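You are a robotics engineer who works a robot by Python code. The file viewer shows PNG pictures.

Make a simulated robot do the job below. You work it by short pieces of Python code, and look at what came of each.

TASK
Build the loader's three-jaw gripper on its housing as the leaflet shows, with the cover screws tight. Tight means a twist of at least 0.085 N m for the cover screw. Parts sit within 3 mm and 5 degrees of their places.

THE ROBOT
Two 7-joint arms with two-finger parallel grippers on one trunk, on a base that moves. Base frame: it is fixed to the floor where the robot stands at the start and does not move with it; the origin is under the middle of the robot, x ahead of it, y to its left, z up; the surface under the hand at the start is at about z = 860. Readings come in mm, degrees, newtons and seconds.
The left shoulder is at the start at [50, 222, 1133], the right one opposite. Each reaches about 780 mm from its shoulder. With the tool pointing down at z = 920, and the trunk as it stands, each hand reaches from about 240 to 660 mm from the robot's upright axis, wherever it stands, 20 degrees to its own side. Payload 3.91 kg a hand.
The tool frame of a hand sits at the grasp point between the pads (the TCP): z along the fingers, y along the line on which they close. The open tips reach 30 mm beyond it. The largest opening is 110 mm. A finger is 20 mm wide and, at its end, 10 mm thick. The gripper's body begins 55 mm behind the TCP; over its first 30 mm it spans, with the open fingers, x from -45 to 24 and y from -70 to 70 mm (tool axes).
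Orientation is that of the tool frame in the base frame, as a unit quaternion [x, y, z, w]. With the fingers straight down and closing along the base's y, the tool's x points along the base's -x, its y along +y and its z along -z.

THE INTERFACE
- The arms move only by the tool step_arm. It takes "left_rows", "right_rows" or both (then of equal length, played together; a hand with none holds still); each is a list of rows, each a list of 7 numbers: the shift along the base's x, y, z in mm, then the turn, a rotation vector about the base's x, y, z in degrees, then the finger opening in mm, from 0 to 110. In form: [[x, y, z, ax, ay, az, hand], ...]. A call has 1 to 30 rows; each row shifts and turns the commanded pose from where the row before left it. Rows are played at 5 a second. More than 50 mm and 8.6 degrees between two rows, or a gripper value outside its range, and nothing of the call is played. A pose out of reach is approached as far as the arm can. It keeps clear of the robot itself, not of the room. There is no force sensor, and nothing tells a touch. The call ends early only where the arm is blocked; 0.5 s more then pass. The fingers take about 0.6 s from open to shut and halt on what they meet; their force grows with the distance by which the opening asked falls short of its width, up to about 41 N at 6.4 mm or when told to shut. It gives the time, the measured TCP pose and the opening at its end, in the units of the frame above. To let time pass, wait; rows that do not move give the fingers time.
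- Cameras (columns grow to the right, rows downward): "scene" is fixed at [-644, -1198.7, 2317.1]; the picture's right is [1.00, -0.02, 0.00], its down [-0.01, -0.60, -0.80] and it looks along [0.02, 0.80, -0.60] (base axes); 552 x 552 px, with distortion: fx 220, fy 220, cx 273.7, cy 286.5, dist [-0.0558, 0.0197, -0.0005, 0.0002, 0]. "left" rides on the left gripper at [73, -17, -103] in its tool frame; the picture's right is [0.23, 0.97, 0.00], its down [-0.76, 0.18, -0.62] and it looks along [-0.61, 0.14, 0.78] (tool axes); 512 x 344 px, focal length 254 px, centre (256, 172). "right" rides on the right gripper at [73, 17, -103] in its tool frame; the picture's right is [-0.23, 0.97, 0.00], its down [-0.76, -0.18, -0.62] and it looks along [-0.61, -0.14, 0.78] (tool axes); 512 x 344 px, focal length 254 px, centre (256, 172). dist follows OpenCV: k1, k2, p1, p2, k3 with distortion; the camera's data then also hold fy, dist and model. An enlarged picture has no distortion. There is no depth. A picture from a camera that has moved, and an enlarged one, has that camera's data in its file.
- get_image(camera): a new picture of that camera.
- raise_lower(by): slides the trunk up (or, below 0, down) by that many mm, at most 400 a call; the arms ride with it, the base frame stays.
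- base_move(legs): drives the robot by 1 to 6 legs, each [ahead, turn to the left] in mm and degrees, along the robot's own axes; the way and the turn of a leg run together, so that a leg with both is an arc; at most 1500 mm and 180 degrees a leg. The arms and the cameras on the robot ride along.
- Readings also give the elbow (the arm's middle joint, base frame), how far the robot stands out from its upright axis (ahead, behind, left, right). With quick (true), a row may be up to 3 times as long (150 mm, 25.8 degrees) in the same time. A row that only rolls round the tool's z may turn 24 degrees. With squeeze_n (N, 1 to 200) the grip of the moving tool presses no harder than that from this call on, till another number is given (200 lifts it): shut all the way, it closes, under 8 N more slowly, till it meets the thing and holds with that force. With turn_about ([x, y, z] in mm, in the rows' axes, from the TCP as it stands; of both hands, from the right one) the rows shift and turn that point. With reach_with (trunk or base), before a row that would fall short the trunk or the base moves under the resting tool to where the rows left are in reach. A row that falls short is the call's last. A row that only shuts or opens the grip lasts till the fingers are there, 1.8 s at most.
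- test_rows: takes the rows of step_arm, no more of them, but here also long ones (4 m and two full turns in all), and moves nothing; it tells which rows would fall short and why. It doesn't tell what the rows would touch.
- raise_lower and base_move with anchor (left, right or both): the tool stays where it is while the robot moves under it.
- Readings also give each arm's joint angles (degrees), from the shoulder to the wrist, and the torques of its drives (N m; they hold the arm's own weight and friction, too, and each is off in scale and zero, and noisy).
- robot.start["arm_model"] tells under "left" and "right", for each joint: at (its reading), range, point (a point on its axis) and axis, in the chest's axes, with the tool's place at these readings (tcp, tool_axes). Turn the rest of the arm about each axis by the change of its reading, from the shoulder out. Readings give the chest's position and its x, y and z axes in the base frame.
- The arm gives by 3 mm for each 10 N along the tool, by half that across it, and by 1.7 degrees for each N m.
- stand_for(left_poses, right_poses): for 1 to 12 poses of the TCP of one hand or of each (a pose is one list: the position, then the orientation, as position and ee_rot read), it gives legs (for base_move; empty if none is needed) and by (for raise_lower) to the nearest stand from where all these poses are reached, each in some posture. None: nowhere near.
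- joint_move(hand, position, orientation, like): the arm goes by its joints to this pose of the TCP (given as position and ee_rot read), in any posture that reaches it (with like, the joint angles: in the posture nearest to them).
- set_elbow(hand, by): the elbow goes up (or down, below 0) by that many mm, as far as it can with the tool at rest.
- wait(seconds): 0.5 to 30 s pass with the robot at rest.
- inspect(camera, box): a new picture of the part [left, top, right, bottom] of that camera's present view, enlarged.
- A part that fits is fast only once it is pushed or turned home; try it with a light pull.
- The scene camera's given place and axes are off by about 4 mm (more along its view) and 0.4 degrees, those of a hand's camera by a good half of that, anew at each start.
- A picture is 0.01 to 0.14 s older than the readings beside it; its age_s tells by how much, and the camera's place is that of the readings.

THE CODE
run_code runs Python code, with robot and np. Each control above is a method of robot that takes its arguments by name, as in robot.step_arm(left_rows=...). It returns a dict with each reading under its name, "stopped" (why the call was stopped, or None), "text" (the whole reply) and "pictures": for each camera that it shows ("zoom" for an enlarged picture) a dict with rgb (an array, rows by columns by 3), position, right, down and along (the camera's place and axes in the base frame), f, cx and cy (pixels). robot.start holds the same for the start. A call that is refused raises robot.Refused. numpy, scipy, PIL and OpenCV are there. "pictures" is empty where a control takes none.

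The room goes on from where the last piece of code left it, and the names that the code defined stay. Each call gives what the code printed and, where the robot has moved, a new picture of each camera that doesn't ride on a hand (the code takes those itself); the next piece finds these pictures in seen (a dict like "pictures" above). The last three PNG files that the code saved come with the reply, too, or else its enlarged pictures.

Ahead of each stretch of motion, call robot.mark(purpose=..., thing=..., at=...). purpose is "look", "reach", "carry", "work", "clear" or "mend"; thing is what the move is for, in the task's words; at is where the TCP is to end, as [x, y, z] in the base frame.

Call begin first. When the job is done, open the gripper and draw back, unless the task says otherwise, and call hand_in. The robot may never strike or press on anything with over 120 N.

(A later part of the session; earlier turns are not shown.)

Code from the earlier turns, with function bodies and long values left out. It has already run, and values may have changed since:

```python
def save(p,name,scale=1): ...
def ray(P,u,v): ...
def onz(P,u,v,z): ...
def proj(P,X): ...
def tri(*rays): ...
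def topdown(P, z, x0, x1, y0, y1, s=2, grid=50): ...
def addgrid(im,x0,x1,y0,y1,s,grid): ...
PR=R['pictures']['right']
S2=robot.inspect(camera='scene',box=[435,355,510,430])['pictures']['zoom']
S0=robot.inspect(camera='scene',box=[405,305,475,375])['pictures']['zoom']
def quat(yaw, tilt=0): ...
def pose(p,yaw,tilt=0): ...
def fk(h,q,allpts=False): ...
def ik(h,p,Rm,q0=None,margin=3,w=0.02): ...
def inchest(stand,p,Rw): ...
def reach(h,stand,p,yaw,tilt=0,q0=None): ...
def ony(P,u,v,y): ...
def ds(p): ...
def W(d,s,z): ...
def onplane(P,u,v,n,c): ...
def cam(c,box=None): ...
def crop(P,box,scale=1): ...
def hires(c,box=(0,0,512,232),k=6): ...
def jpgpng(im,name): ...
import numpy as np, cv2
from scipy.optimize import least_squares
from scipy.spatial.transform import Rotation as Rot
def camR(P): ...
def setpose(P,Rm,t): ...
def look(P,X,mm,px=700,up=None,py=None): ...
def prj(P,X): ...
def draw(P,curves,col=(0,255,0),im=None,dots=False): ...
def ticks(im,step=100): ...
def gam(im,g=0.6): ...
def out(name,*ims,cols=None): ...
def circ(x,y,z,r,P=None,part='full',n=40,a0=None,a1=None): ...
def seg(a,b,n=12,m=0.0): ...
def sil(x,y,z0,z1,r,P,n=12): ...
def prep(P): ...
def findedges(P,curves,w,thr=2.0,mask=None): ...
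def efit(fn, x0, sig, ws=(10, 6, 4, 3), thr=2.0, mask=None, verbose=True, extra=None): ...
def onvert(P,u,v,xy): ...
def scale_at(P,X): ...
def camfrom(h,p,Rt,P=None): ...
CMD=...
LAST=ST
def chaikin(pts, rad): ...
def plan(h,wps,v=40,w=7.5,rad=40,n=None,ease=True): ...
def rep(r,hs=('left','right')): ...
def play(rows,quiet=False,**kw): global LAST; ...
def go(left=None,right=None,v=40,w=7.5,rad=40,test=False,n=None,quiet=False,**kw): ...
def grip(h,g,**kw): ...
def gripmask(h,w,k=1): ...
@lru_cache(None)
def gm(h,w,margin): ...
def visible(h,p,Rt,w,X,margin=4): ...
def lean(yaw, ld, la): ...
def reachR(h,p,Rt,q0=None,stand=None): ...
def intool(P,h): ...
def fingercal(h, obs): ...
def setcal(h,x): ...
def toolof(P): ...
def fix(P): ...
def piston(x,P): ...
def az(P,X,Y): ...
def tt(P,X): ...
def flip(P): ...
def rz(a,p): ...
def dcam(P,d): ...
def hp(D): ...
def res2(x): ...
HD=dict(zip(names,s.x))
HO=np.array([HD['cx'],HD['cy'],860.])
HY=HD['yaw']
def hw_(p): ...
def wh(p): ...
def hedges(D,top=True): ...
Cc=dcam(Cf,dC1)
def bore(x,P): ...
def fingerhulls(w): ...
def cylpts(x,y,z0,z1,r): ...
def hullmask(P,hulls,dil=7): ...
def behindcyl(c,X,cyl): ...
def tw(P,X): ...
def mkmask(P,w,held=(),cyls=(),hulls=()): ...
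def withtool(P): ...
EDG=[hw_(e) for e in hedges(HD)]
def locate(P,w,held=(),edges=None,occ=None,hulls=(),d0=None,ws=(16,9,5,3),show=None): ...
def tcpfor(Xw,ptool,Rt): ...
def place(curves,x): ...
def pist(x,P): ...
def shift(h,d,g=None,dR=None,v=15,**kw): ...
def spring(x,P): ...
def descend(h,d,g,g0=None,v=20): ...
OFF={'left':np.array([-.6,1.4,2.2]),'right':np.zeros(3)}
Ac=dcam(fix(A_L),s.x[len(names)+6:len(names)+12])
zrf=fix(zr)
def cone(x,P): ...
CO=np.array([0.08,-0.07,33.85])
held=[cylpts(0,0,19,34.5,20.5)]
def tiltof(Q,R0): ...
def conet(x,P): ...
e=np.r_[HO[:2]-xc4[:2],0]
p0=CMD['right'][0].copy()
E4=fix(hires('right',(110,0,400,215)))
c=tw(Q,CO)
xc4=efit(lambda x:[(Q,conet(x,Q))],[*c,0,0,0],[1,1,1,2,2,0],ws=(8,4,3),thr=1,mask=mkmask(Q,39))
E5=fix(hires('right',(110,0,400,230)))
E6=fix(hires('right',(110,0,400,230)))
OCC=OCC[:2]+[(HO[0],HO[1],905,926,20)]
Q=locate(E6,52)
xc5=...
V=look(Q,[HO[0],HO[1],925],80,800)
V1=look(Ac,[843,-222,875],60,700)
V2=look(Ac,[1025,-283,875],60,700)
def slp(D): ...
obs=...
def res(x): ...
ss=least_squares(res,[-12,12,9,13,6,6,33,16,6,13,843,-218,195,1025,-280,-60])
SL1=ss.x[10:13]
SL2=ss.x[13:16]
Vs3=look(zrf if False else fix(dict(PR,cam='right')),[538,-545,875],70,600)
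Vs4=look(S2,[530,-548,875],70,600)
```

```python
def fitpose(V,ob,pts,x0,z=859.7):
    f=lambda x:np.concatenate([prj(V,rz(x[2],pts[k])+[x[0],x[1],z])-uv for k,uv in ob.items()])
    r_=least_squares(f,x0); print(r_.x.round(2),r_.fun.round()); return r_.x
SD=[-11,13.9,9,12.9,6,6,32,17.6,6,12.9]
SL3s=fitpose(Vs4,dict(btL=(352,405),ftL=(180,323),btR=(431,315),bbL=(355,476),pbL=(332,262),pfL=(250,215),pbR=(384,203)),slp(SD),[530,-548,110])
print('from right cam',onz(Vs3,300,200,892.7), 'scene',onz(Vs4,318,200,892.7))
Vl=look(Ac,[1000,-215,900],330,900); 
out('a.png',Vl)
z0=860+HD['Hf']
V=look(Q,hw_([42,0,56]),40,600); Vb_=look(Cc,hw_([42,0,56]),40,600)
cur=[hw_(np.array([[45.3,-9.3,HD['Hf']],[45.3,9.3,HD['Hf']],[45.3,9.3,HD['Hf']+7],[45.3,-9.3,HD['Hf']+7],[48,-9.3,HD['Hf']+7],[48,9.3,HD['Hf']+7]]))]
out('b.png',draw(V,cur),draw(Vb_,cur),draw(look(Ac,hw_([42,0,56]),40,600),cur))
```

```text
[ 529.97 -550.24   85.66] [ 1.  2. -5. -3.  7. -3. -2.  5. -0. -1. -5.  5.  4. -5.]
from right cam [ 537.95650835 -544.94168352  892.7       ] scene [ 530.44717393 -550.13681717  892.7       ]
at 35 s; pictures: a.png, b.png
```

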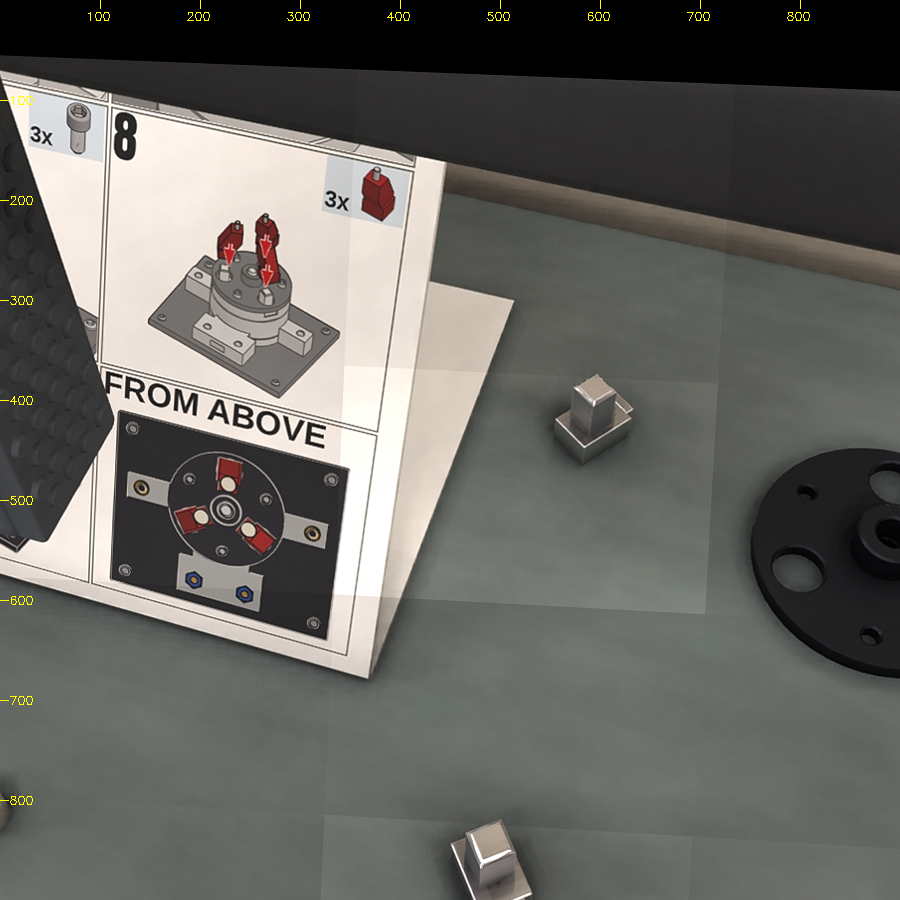

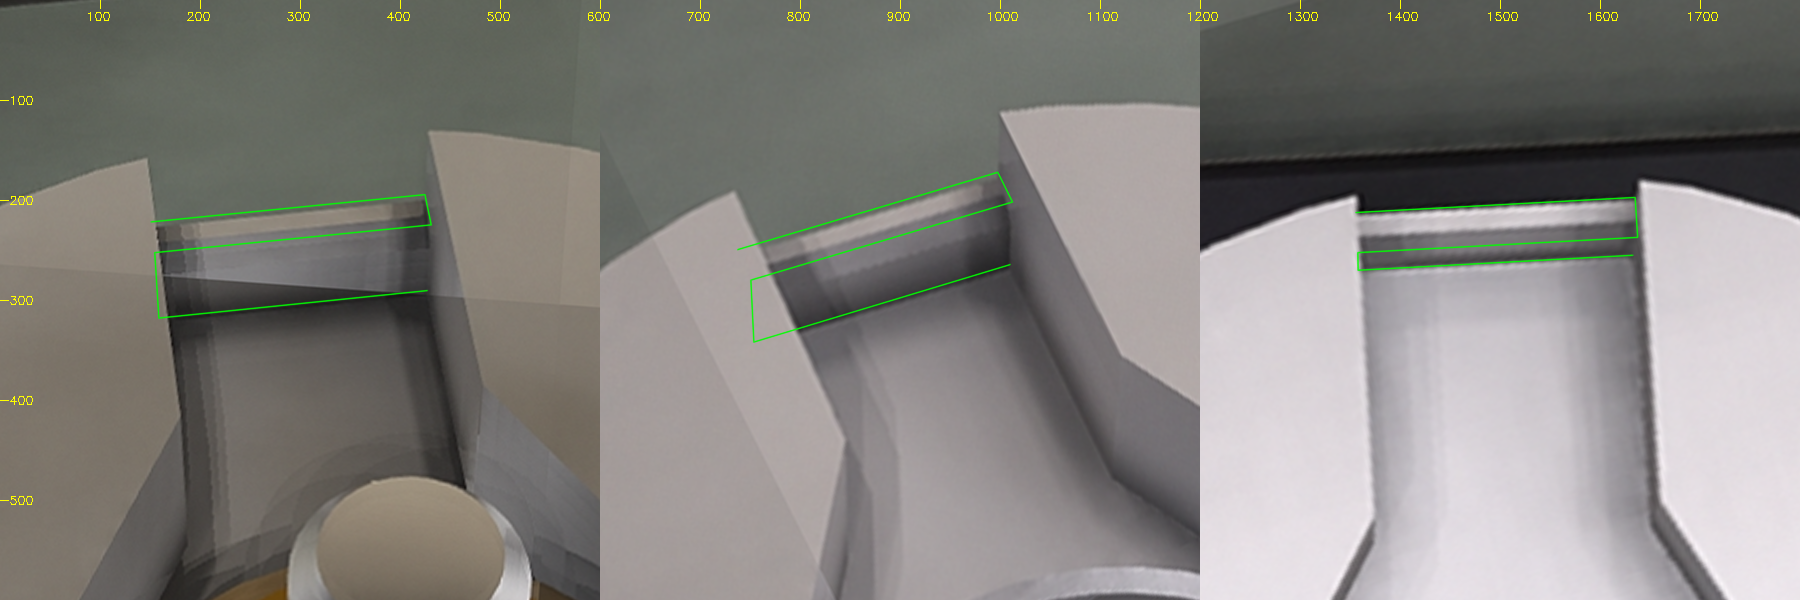

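```python
print(ds(onz(Vl,370,679,860)),ds(onz(Vl,514,301,862)),ds(np.r_[SL2[:2],860]))
robot.mark(purpose='reach',thing='first slide',at=[SL1[0],SL1[1],906])
p0=CMD['right'][0].copy(); pl=CMD['left'][0].copy()
go(right=[(p0+[0,0,60],None,46),([560,-500,1000],quat(-85),34),([538,-546,945],quat(-94),32)],
   left=[(pl+[2,-60,-5],quat(10),34),([SL1[0],SL1[1]+15,975],quat(17.6),32),(np.array([SL1[0],SL1[1],937])-OFF['left'],quat(17.6),32)],rad=30)
F1=fix(hires('left',(170,30,340,190))); print(F1['tp'])
def slide_edges(x,P,D=None,top=True):
    xb,xf,w,h,pa,pb,ph,nx,nw,nh=D or SD
    c=np.linalg.solve(place([np.eye(3)],np.r_[0,0,0,x[3:6]])[0].T,P['position']-x[:3])   # camera in slide frame
    E=[]
    for s_ in(1,-1):
        if s_*c[1]<w+3: E.append(seg([xb,s_*w,h-.2],[xf,s_*w,h-.2],14,.06))
        else: E.append(seg([xb,s_*w,.3],[xf,s_*w,.3],14,.06))
        E.append(seg([xf,s_*nw,h-.2],[nx,s_*nw,h-.2],3,.25)) if c[0]>0 else None
    if c[0]>0: E+= [seg([nx,-nw,h-.3],[nx,nw,h-.3],8,.1),seg([xf,-w,.3],[xf,w,.3],12,.08)]
    else: E+= [seg([xb,-w,h-.3],[xb,w,h-.3],12,.08),seg([xb,-w,.3],[xb,w,.3],12,.08)]
    t=4.8;z=ph+1.1
    for a_ in range(4): E.append(rz(90*a_,seg([t,-t,z],[t,t,z],6,.12)))
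    return place(E,x)
def slide_wire(x):
    xb,xf,w,h,pa,pb,ph,nx,nw,nh=SD
    E=[np.array([[xb,w,z],[xf,w,z],[xf,-w,z],[xb,-w,z],[xb,w,z]]) for z in(0,h)]+[np.array([[6,6,z],[-6,6,z],[-6,-6,z],[6,-6,z],[6,6,z]]) for z in(h,ph)]+[np.array([[xf,nw,h],[nx,nw,h],[nx,-nw,h],[xf,-nw,h]])]
    return place(E,x)
x1=[SL1[0],SL1[1],859.7,0,0,SL1[2]]
V=look(F1,[SL1[0],SL1[1],877],50,800); out('a.png',V,draw(V,slide_wire(x1)))
```

```text
[933.5 160.9 860. ] [1123.1  158.2  862. ] [1060.7  110.2  860. ]
left pos [855.6, -217.4, 936.9] err [-0.7, 1.0, 2.1] rot err [0.34, 0.05, 0.01] grip 32.2 
   q [99.5, 15.3, -103.6, 84.7, -79.7, 80.2, -73.9] tau [16.09, 1.04, 6.19, -1.08, -0.06, -0.29, -0.06] elbow [827.7, 67.1, 1175.3]
right pos [538.5, -546.0, 943.2] err [0.5, 0.0, -1.8] rot err [0.08, -0.08, 0.03] grip 32.6 
   q [91.5, 98.0, -90.9, 128.0, -89.7, 90.6, -76.9] tau [2.97, 0.02, 7.32, 0.37, 0.0, 0.13, -0.06] elbow [250.8, -569.7, 1127.5]
t 38.0 chest [410.3, -75.9, 1131.7] stopped None
[ 854.27797695 -216.68112168  938.02526656]
at 38 s; pictures: scene, a.png
```

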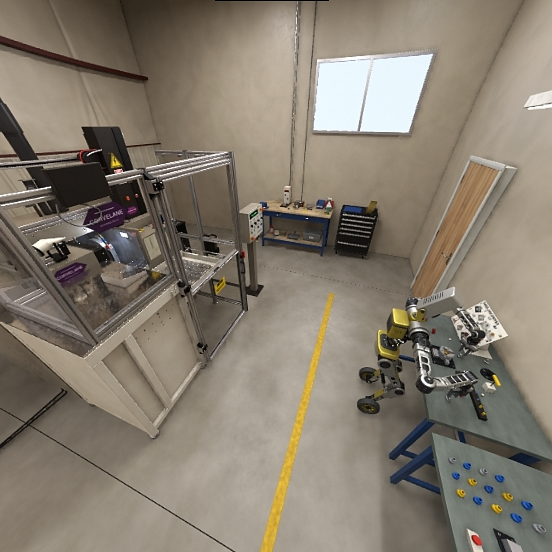

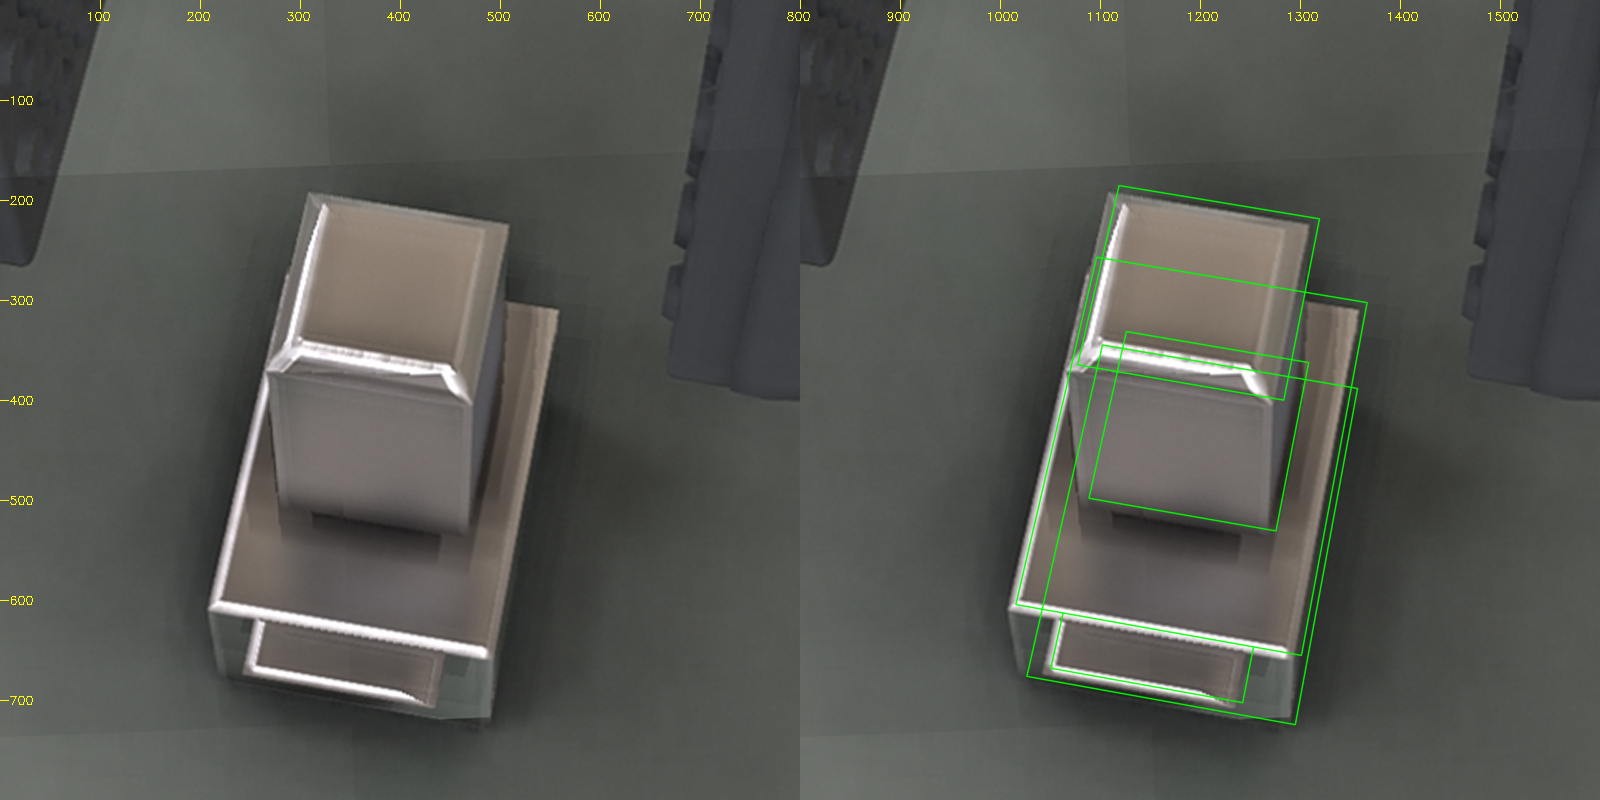

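```python
x1=fitpose(V,dict(pbR=(309,192),pbL=(510,224),pfR=(267,373),pfL=(473,405),ftR=(209,607),ftL=(492,658),btL=(560,309),nR=(243,672),nL=(436,707)),slp(SD),SL1)
print(Rot.from_matrix(F1['tR']@quat(x1[2]-180).as_matrix().T).as_rotvec(degrees=True))
p0=CMD['left'][0].copy(); d=np.array([x1[0]-F1['tp'][0],x1[1]-F1['tp'][1],906.5-937.5])
Rg=Rot.from_rotvec(np.radians([-.25,0,0]))*quat(x1[2]-180)
go(left=[(p0+[d[0],d[1],-12],Rg,30),(p0+d,None,26)],v=16,rad=8)
grip('left',0)
F2=fix(hires('left',(190,70,320,200))); print(F2['tp'])
x2=[*F2['tp'][:2],859.7,0,0,x1[2]]
V=look(F2,[x2[0],x2[1],877],50,800); out('a.png',V,draw(V,slide_wire(x2)))
```

```text
[ 855.12 -216.71  197.71] [ 1. -2.  0. -1.  1. -3.  2.  0. -2.  3.  1.  2. -1. -2. -1.  1. -2.  1.]
[ 0.14763012 -0.02294699 -0.12507046]
left pos [855.2, -216.5, 907.4] err [-1.9, 2.0, 3.6] rot err [0.14, -0.02, 0.01] grip 26.1 
   q [96.3, 15.3, -105.3, 84.7, -82.5, 77.0, -73.5] tau [15.37, 0.93, 5.97, -0.97, -0.09, -0.29, -0.07] elbow [829.9, 63.8, 1159.4]
t 39.0 chest [410.3, -76.0, 1131.7] stopped None
left pos [855.2, -216.2, 907.3] err [-1.9, 2.3, 3.5] rot err [0.14, -0.02, 0.01] grip 11.2 
   q [96.3, 15.3, -105.3, 84.7, -82.5, 77.0, -73.5] tau [15.77, -0.02, 6.21, -1.32, -0.01, -0.27, -0.12] elbow [829.9, 63.8, 1159.4]
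t 39.5 chest [410.2, -75.8, 1131.7] stopped None
[ 854.86244278 -215.90729949  906.19374257]
at 40 s; pictures: scene, a.png
```

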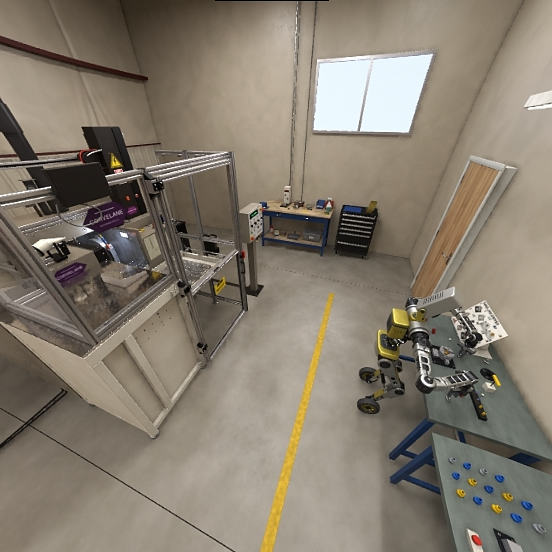

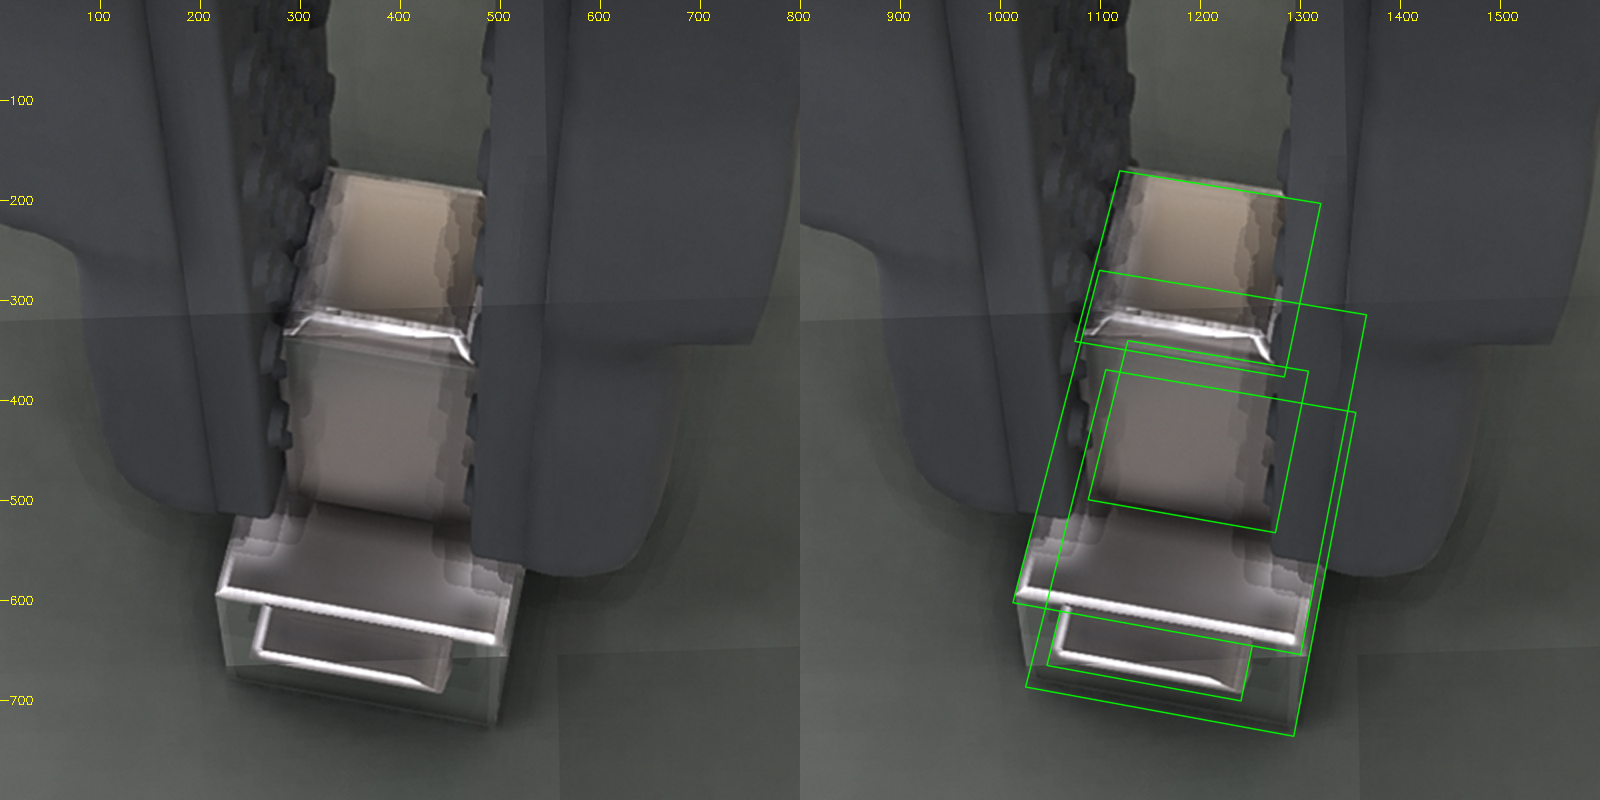

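```python
x2=fitpose(V,dict(ftR=(215,596),ftL=(501,645),nR=(251,657),nL=(444,693),fbL=(496,724),pfR=(284,335)),slp(SD),x1,z=859.2)
def inhand(P,x):
    Rp=place([np.eye(3)],np.r_[0,0,0,x[3:6]])[0].T; return tt(P,x[:3]),P['tR'].T@Rp
def partworld(Q,IH):
    p=tw(Q,IH[0]); Rp=Q['tR']@IH[1]; zax=Rp[:,2]; rv=np.cross([0,0,1],zax); rv=rv/(np.linalg.norm(rv)+1e-12)*np.degrees(np.arccos(np.clip(zax[2],-1,1)))
    Rz=Rot.from_rotvec(np.radians(rv)).as_matrix().T@Rp
    return np.r_[p,rv[:2],np.degrees(np.arctan2(Rz[1,0],Rz[0,0]))]
def toolfor(IH,p,yaw):
    Rt=Rot.from_euler('z',yaw,degrees=True).as_matrix()@IH[1].T; return np.array(p)-Rt@IH[0],Rot.from_matrix(Rt)
def correction(h,Q,IH,p,yaw):
    tp,Rt=toolfor(IH,p,yaw); dR=Rt*Rot.from_matrix(Q['tR']).inv()
    return CMD[h][0]+tp-Q['tp'],dR*CMD[h][1]
IH=inhand(F2,np.r_[x2[:2],859.2,0,0,x2[2]]); print(IH[0],Rot.from_matrix(IH[1]).as_euler('xyz',degrees=True))
SLOT=lambda k,z: hw_(rz([0,120,-120][k],[33.9,0,z-860]))
SYAW=lambda k: HY+180+[0,120,-120][k]
robot.mark(purpose='carry',thing='first slide',at=[float(a) for a in toolfor(IH,SLOT(0,911.5),SYAW(0))[0]])
tp,Rt=toolfor(IH,SLOT(0,930),SYAW(0)); tp=tp-[-1.2,1.5,2.5]; p0=CMD['left'][0].copy()
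go(left=[(p0+[0,0,90],None,0),(tp+[0,0,20],Rt,0),(tp,Rt,0)],rad=35,v=30)
def slidehull(IH): return [np.vstack(slide_wire(np.zeros(6)))@IH[1].T+IH[0]]
F3=fix(hires('left',(100,0,410,215))); Q=locate(F3,11.2,slidehull(IH)); xw=partworld(Q,IH); print(rz(0,wh(xw[:3])).round(2),xw[3:],SYAW(0))
V=look(Q,SLOT(0,932),50,800); out('a.png',V,draw(V,slide_wire(xw)+EDG[:12]))
```

```text
[ 855.67 -215.68  197.75] [ 2. -2.  2.  1.  0. -0.  0. -1.  0.  4. -5. -1.]
[-7.62628964e-01  2.12616272e-02  4.69949685e+01] [ 1.79937411e+02  8.75339215e-02 -7.98724373e-02]
left pos [758.0, -223.9, 976.8] err [-1.0, 1.7, 2.3] rot err [0.2, 0.04, -0.16] grip 11.1 
   q [103.5, 13.2, -98.2, 100.8, -78.0, 82.8, -94.9] tau [14.0, 1.37, 6.69, -1.49, 0.05, -0.21, -0.13] elbow [820.0, 56.8, 1199.6]
t 41.9 chest [409.3, -76.3, 1133.4] stopped None
fit [-0.07, -0.01, -0.84, 0.08, -0.09, -0.0] sd [0.17, 0.14, 0.08, 0.04, 0.06, 0.02] n 216 / 368 med px 0.34
[32.97  0.79 69.92] [ 1.58878490e-01 -7.33810964e-02  1.58265636e+02] 158.4531032334953
at 42 s; pictures: scene, a.png
```

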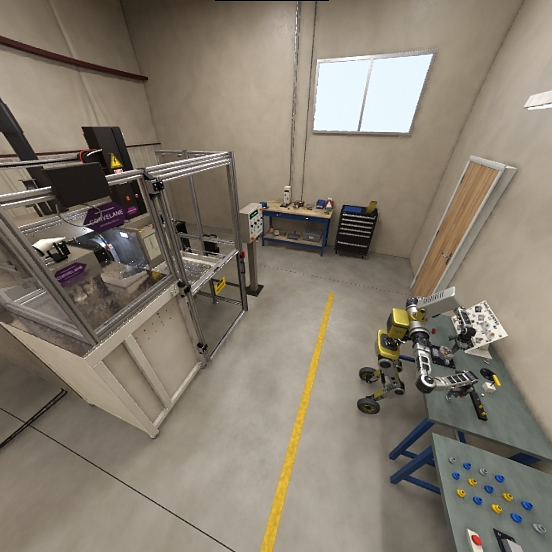

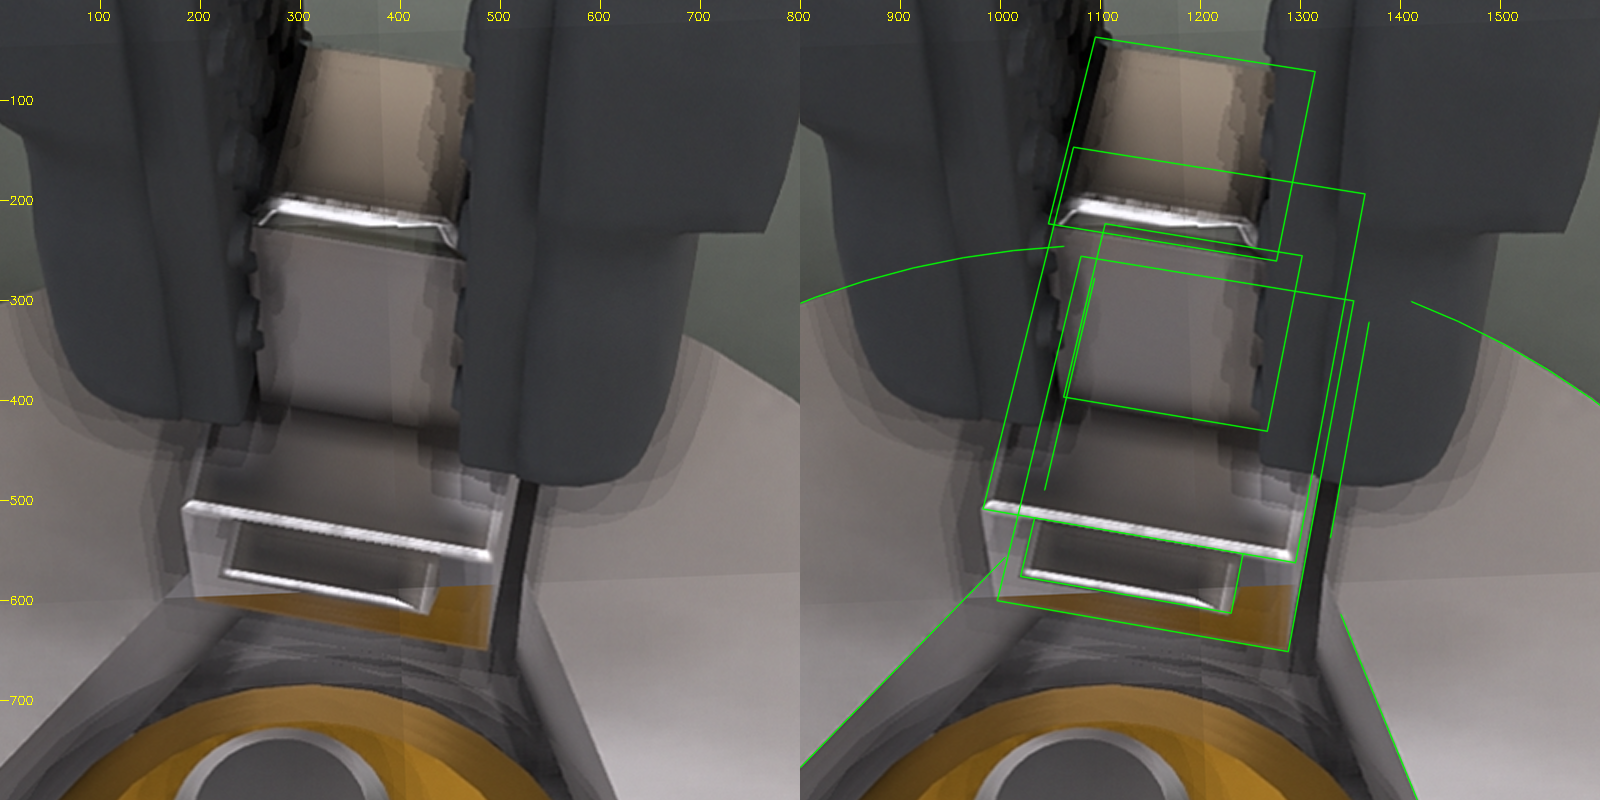

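```python
BOX={'left':(100,0,410,225),'right':(100,0,410,225)}
def see(h,held=(),show=None,**kw):
    P=fix(hires(h,BOX[h])); return locate(P,LAST[h+'_gripper_width'],held,show=show,**kw)
def servo(h,Q,IH,p,yaw,g=0,v=6,gain=1.0,quiet=True):
    tp,Rt=correction(h,Q,IH,p,yaw); return go(**{h:[(tp,Rt,g)]},v=v,quiet=quiet)
def slotrep(k,Q,IH):
    xw=partworld(Q,IH); print('in slot frame',rz(-[0,120,-120][k],wh(xw[:3])).round(2),'tilt',xw[3:5].round(2),'yaw err',round((xw[5]-SYAW(k)+180)%360-180,2)); return xw
servo('left',Q,IH,SLOT(0,926.5),SYAW(0))
Q=see('left',slidehull(IH)); xw=slotrep(0,Q,IH); rep(LAST,('left',))
```

```text
fit [-0.79, -0.3, 1.2, 0.11, 0.03, -0.05] sd [0.16, 0.14, 0.08, 0.04, 0.06, 0.02] n 210 / 368 med px 0.34
in slot frame [33.5  -0.4  66.44] tilt [ 0.16 -0.14] yaw err -0.12
left pos [756.9, -224.9, 972.6] err [-2.7, 1.6, 1.5] rot err [0.23, -0.13, -0.35] grip 11.1 
   q [103.1, 12.9, -98.4, 100.5, -78.4, 82.5, -94.8] tau [13.7, 0.62, 6.33, -1.75, -0.08, -0.26, -0.13] elbow [821.5, 51.8, 1195.4]
t 42.5 chest [409.3, -76.4, 1133.4] stopped None
at 42 s; pictures: scene, 506_zoom.png, 507_zoom.png, 508_zoom.png
```

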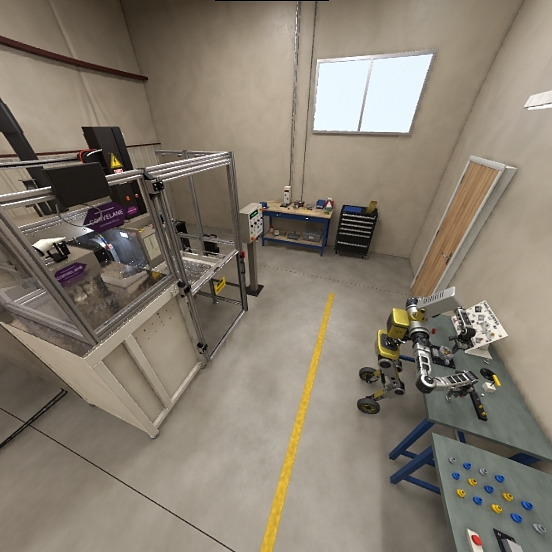

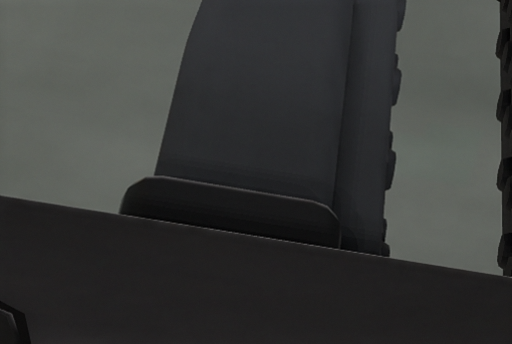

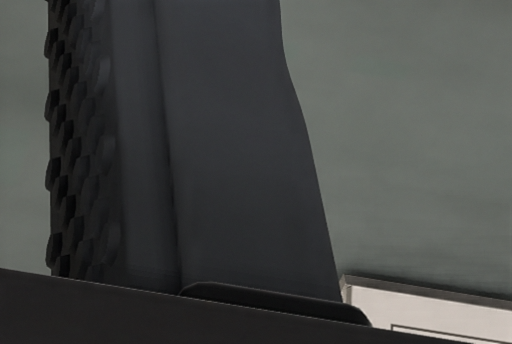

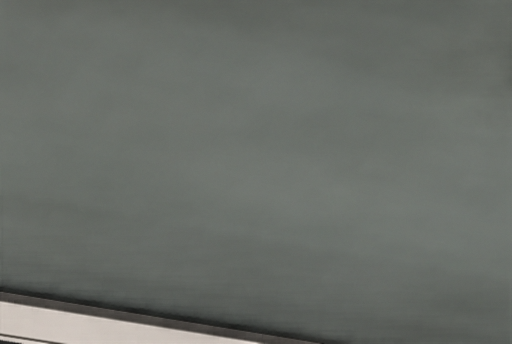

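```python
tp,Rt=correction('left',Q,IH,SLOT(0,926.0),SYAW(0))
go(left=[(tp,Rt,0),(tp+[0,0,-4.5],Rt,0)],v=2,rad=.3,quiet=True)
Q=see('left',slidehull(IH)); xw=slotrep(0,Q,IH); rep(LAST,('left',))
V=look(Q,SLOT(0,925),50,600); out('a.png',V,draw(V,slide_wire(xw)+EDG[:12]))
```

```text
fit [-0.32, 0.23, -0.09, 0.1, -0.01, -0.04] sd [0.16, 0.13, 0.07, 0.04, 0.06, 0.02] n 211 / 368 med px 0.32
in slot frame [34.76 -0.29 62.83] tilt [-0.32 -0.12] yaw err 0.38
left pos [757.3, -224.4, 970.7] err [-2.9, 1.8, 4.6] rot err [-0.06, -0.18, 0.11] grip 11.1 
   q [102.7, 13.3, -98.6, 100.8, -79.0, 81.8, -94.3] tau [13.76, 0.85, 6.34, -1.45, -0.09, -0.31, -0.11] elbow [821.5, 57.3, 1194.7]
t 43.5 chest [409.3, -76.4, 1133.4] stopped None
at 44 s; pictures: scene, a.png
```

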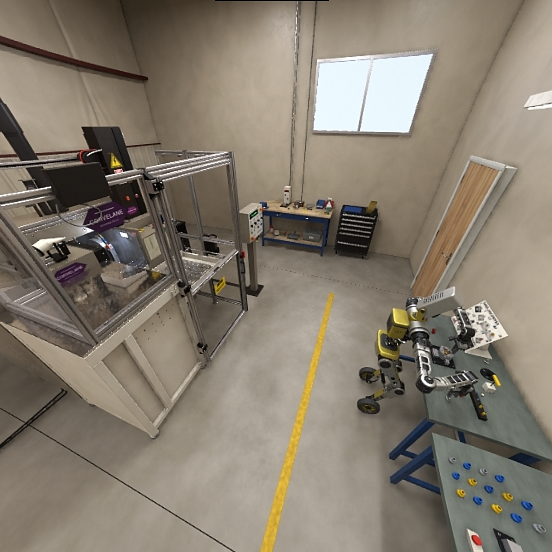

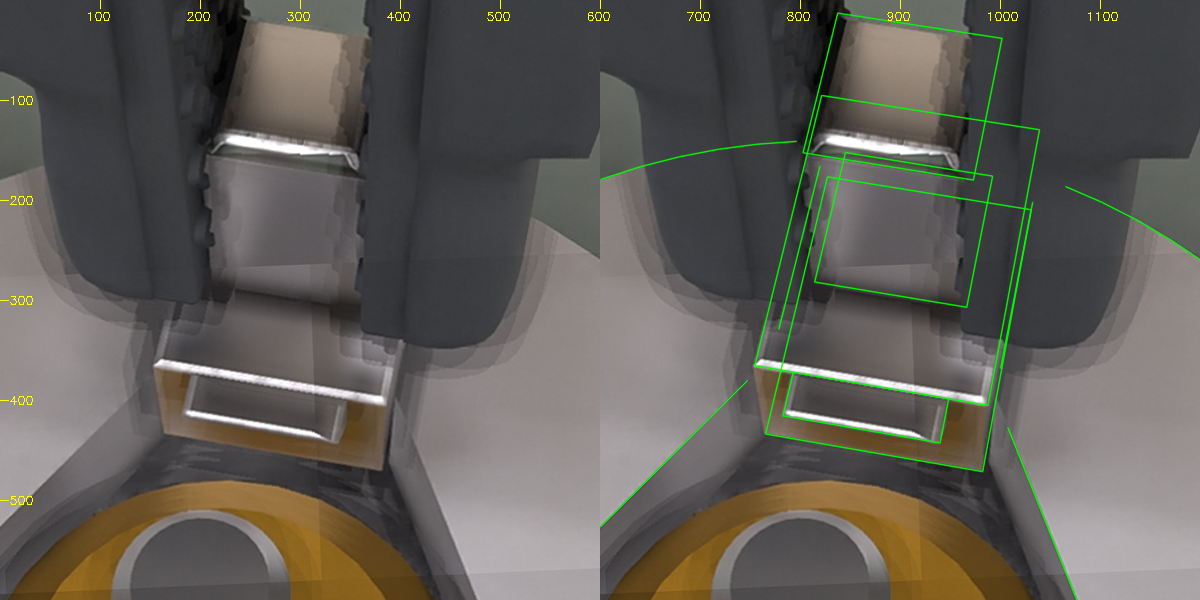

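```python
dR=rz(HY,[-.8,.15,0]); p0=CMD['left'][0].copy()
go(left=[(p0+dR+[0,0,-3],None,0),(p0+dR+[0,0,-13],None,0)],v=4,rad=1,quiet=True)
Q=see('left',slidehull(IH)); xw=slotrep(0,Q,IH); rep(LAST,('left',))
V=look(Q,SLOT(0,925),50,600); out('a.png',V,draw(V,slide_wire(xw)+EDG[:12]))
```

```text
fit [0.2, -0.36, -1.44, 0.16, 0.01, -0.04] sd [0.14, 0.12, 0.07, 0.04, 0.05, 0.02] n 205 / 368 med px 0.34
in slot frame [33.85 -0.29 51.44] tilt [-0.35 -0.16] yaw err 0.38
left pos [757.3, -224.7, 959.0] err [-2.2, 1.0, 5.9] rot err [-0.06, -0.18, 0.11] grip 11.1 
   q [101.5, 13.2, -99.6, 101.1, -80.4, 80.7, -93.9] tau [11.94, 0.0, 5.14, -1.52, -0.07, -0.36, -0.14] elbow [824.8, 57.5, 1191.0]
t 44.7 chest [409.0, -76.2, 1133.5] stopped None
at 45 s; pictures: scene, a.png
```

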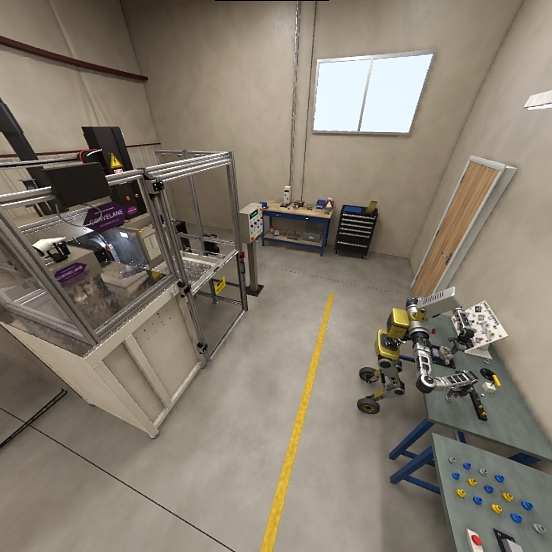

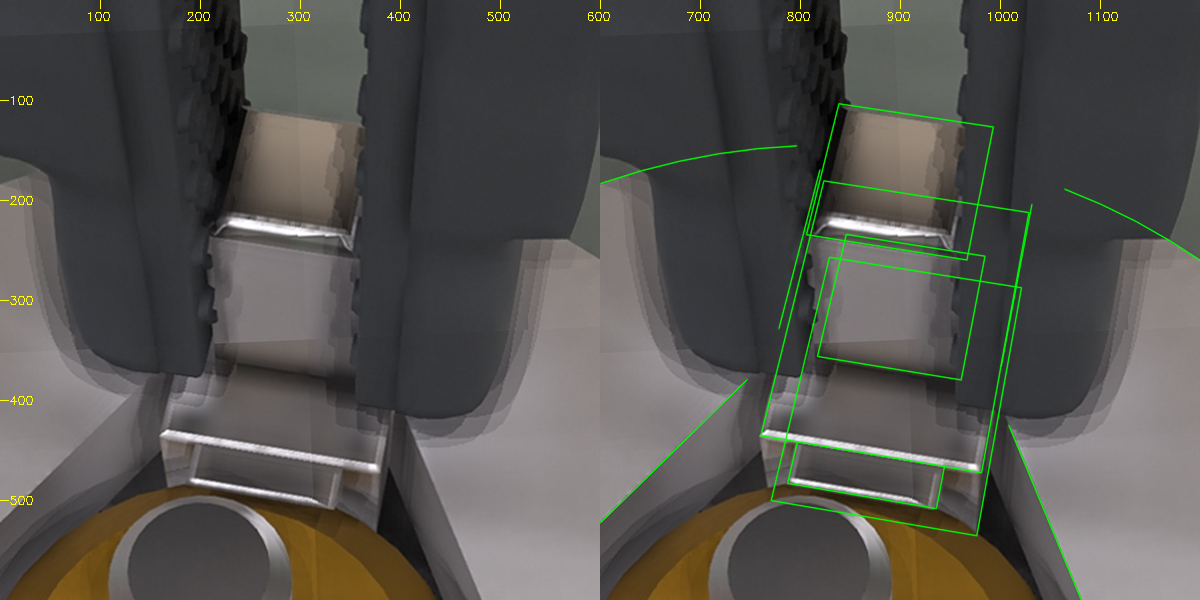

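```python
V1=look(Ac,[790,30,885],90,600);V2=look(S0,[781,25,885],90,600);V3=look(S0,[797,173,885],90,600);V4=look(S2,[637,-527,885],90,600)
V5=look(fix(dict(PR,cam='right')),[645,-523,885],90,600); V6=look(Ac,[1030,-130,960],70,600)
out('a.png',V1,V2,V3,V4,V5,V6,cols=3)
G1=fix(hires('right',(170,30,340,190))); print(G1['tp'])
V=look(G1,[538,-545,877],50,800); out('b.png',V)
```

```text
[ 535.76025194 -546.85963446  943.36725735]
at 45 s; pictures: a.png, b.png
```

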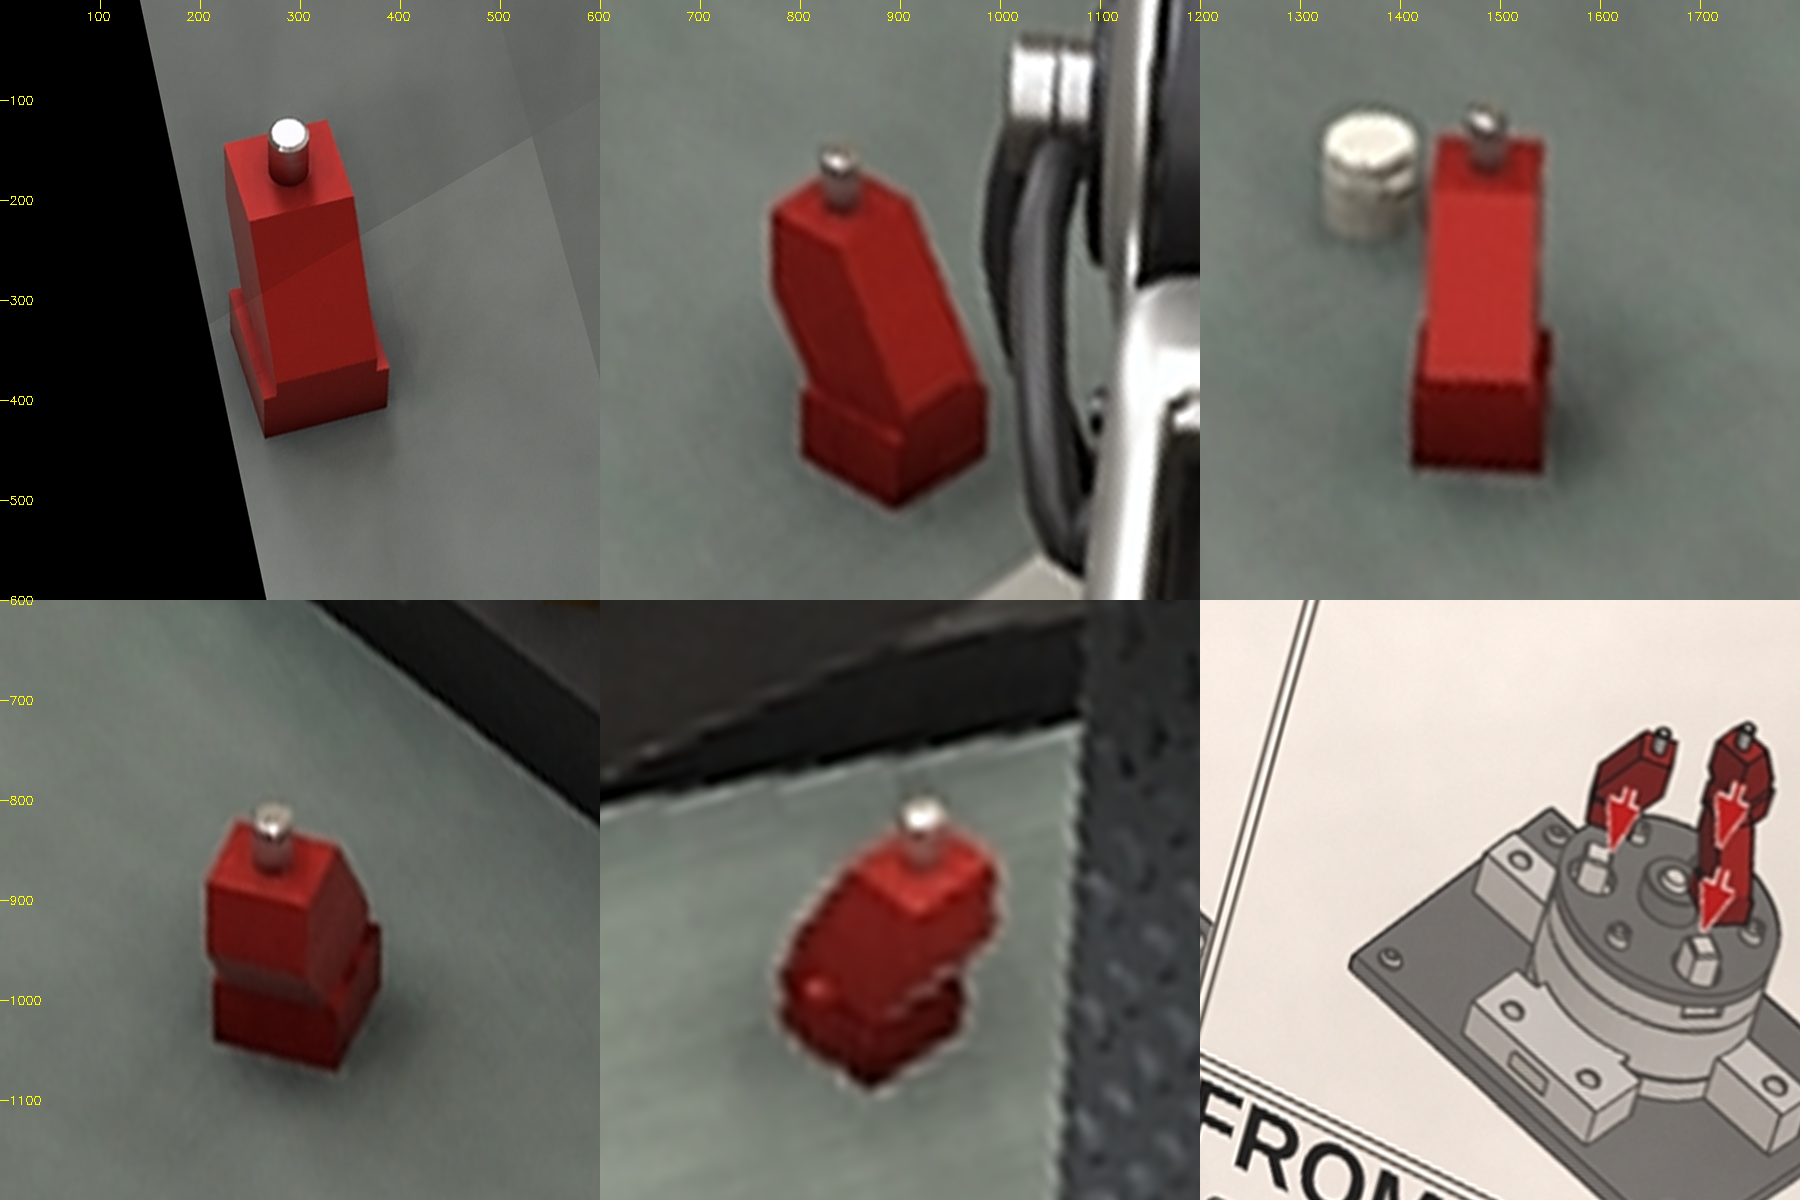

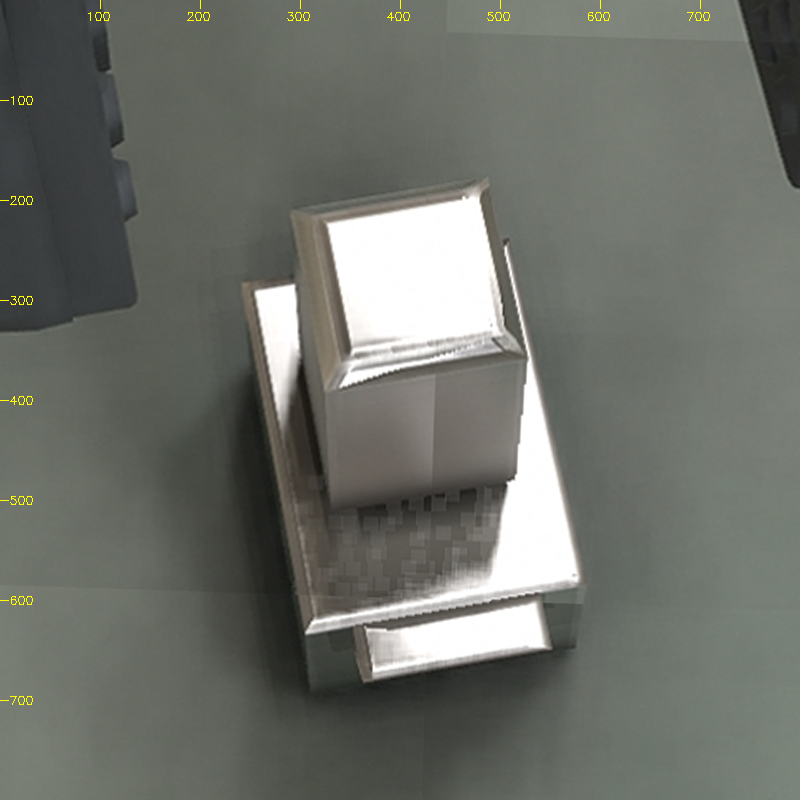

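```python
a_,b_=onz(V1,264,437,859.7),onz(V1,387,407,859.7); fr=np.array([-(b_-a_)[1],(b_-a_)[0],0]);fr/=np.linalg.norm(fr)
J2=np.r_[((a_+b_)/2+fr*9.5)[:2],np.degrees(np.arctan2(fr[1],fr[0]))]; print('jaw2',J2,np.linalg.norm(b_-a_))
x1=fitpose(V,dict(pbR=(291,211),pbL=(490,177),pfR=(326,392),pfL=(528,359),ftR=(304,635),ftL=(586,586),btR=(243,283),nR=(365,682),nL=(551,648)),slp(SD),[538,-545,86])
robot.mark(purpose='clear',thing='first slide',at=[J2[0],J2[1],985])
play({'left':[[0,0,1,0,0,0,24]]},quiet=True)
pl=CMD['left'][0].copy()
go(left=[(pl+[0,0,60],None,30),([J2[0],J2[1],985],quat(J2[2]),36)],rad=40)
robot.mark(purpose='reach',thing='second slide',at=[x1[0],x1[1],906])
p0=CMD['right'][0].copy(); d=np.array([x1[0]-G1['tp'][0],x1[1]-G1['tp'][1],906.5-943.3]); print(d)
go(right=[(p0+[d[0],d[1],-14],quat(x1[2]-180),30),(p0+d,None,26)],v=18,rad=8)
grip('right',0)
G2=fix(hires('right',(190,70,320,200))); print(G2['tp'])
V=look(G2,[x1[0],x1[1],877],50,800); out('a.png',V)
```

```text
jaw2 [791.99409066  31.25989374  86.45017046] 19.89653599368712
[ 537.23 -546.05   85.15] [-2. -3. -0. -2. -2.  0.  1. -1.  1.  2.  3.  2. -2. -4. -2.  3.  3.  3.]
left pos [789.5, 32.2, 988.3] err [-2.5, 0.9, 3.3] rot err [-0.16, 0.17, 0.06] grip 36.2 
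   q [117.8, 66.8, -109.7, 133.1, -78.0, 87.1, -8.3] tau [8.95, -2.07, 5.3, -1.37, -0.02, -0.13, -0.15] elbow [745.9, 320.9, 1187.5]
t 49.9 chest [409.4, -76.1, 1130.8] stopped None
[  1.46956927   0.80959596 -36.8       ]
right pos [538.4, -543.7, 909.0] err [-1.1, 1.5, 0.8] rot err [0.0, 0.0, -0.02] grip 26.8 
   q [87.5, 97.2, -94.7, 127.6, -94.1, 84.1, -75.7] tau [2.98, -0.02, 6.35, 0.49, -0.03, -0.1, 0.05] elbow [253.7, -572.3, 1129.1]
t 51.1 chest [409.4, -76.1, 1130.8] stopped None
right pos [538.5, -543.7, 908.9] err [-1.0, 1.5, 0.7] rot err [0.0, 0.0, -0.02] grip 10.9 
   q [87.4, 97.2, -94.7, 127.6, -94.1, 84.1, -75.6] tau [3.44, 0.45, 6.88, 0.37, 0.04, 0.09, -0.03] elbow [253.7, -572.3, 1129.1]
t 51.7 chest [409.5, -76.1, 1130.8] stopped None
[ 537.24957518 -545.21705372  908.94520032]
at 52 s; pictures: scene, a.png
```

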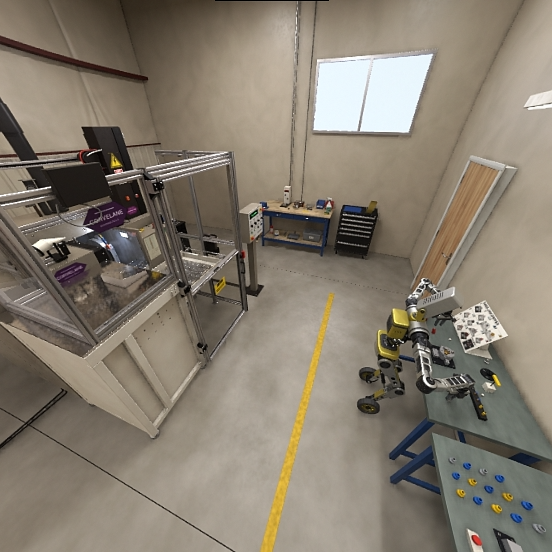

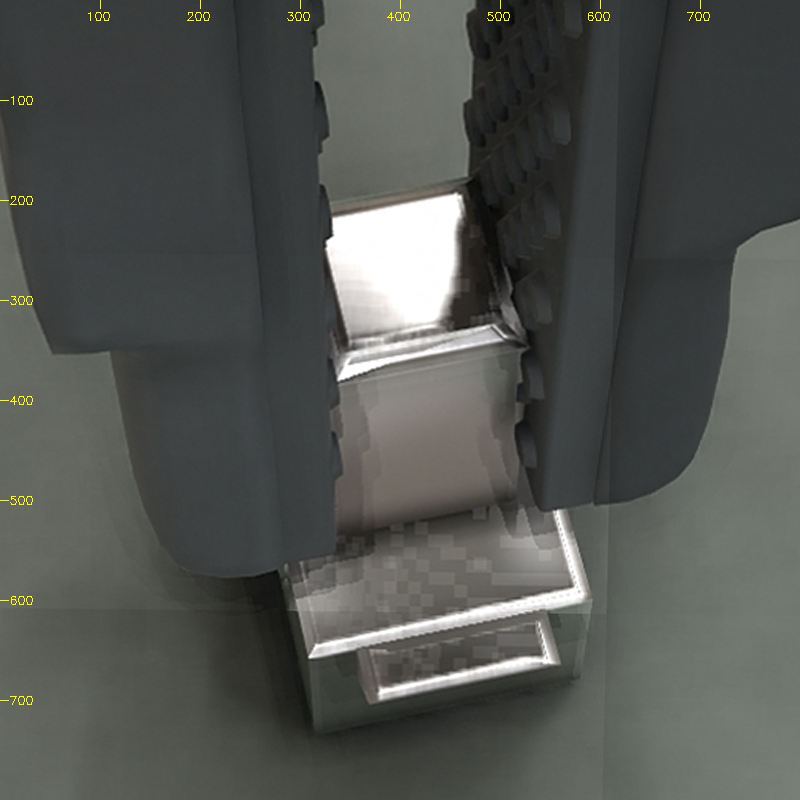

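```python
x2=fitpose(V,dict(ftR=(307,658),ftL=(593,598),nR=(375,703),nL=(560,664),fbR=(316,735),fbL=(581,677),pfL=(531,346)),slp(SD),x1,z=859.7)
IH=inhand(G2,np.r_[x2[:2],859.7,0,0,x2[2]]); print(IH[0],Rot.from_matrix(IH[1]).as_euler('xyz',degrees=True))
robot.mark(purpose='carry',thing='second slide',at=[float(a) for a in toolfor(IH,SLOT(2,911.5),SYAW(2))[0]])
tp,Rt=toolfor(IH,SLOT(2,929.5),SYAW(2)); tp=tp-[.5,1.2,.3]; p0=CMD['right'][0].copy()
go(right=[(p0+[10,20,100],None,0),(tp+[-5,-10,25],Rt,0),(tp,Rt,0)],rad=40,v=36)
OCC=OCC[:3]+[(*SLOT(0,0)[:2],920,945,9)]
Q=see('right',slidehull(IH)); xw=slotrep(2,Q,IH)
V=look(Q,SLOT(2,932),50,700); out('a.png',V,draw(V,slide_wire(xw)+EDG[:12]))
```

```text
[ 537.09 -545.99   85.53] [ 2.  0.  1.  0. -5.  0.  3. -2. -0.  1.  0.  2. -1. -2.]
[-0.82281987 -0.06861764 49.2445469 ] [ 1.79970924e+02 -4.98743336e-02 -3.58921637e-01]
right pos [700.7, -232.6, 979.0] err [0.1, 1.2, 0.6] rot err [0.16, 0.1, -0.03] grip 10.8 
   q [99.8, 25.2, -93.0, 118.7, -81.5, 86.6, 33.9] tau [8.66, 0.35, 7.77, -0.44, 0.02, -0.07, -0.04] elbow [594.9, -498.6, 1183.3]
t 55.0 chest [409.5, -76.5, 1136.0] stopped None
fit [2.46, 2.01, 1.06, 0.02, 0.11, -0.0] sd [0.13, 0.14, 0.1, 0.04, 0.04, 0.03] n 208 / 368 med px 0.26
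in slot frame [32.9   0.26 69.7 ] tilt [0.18 0.37] yaw err -0.1
at 55 s; pictures: scene, a.png
```

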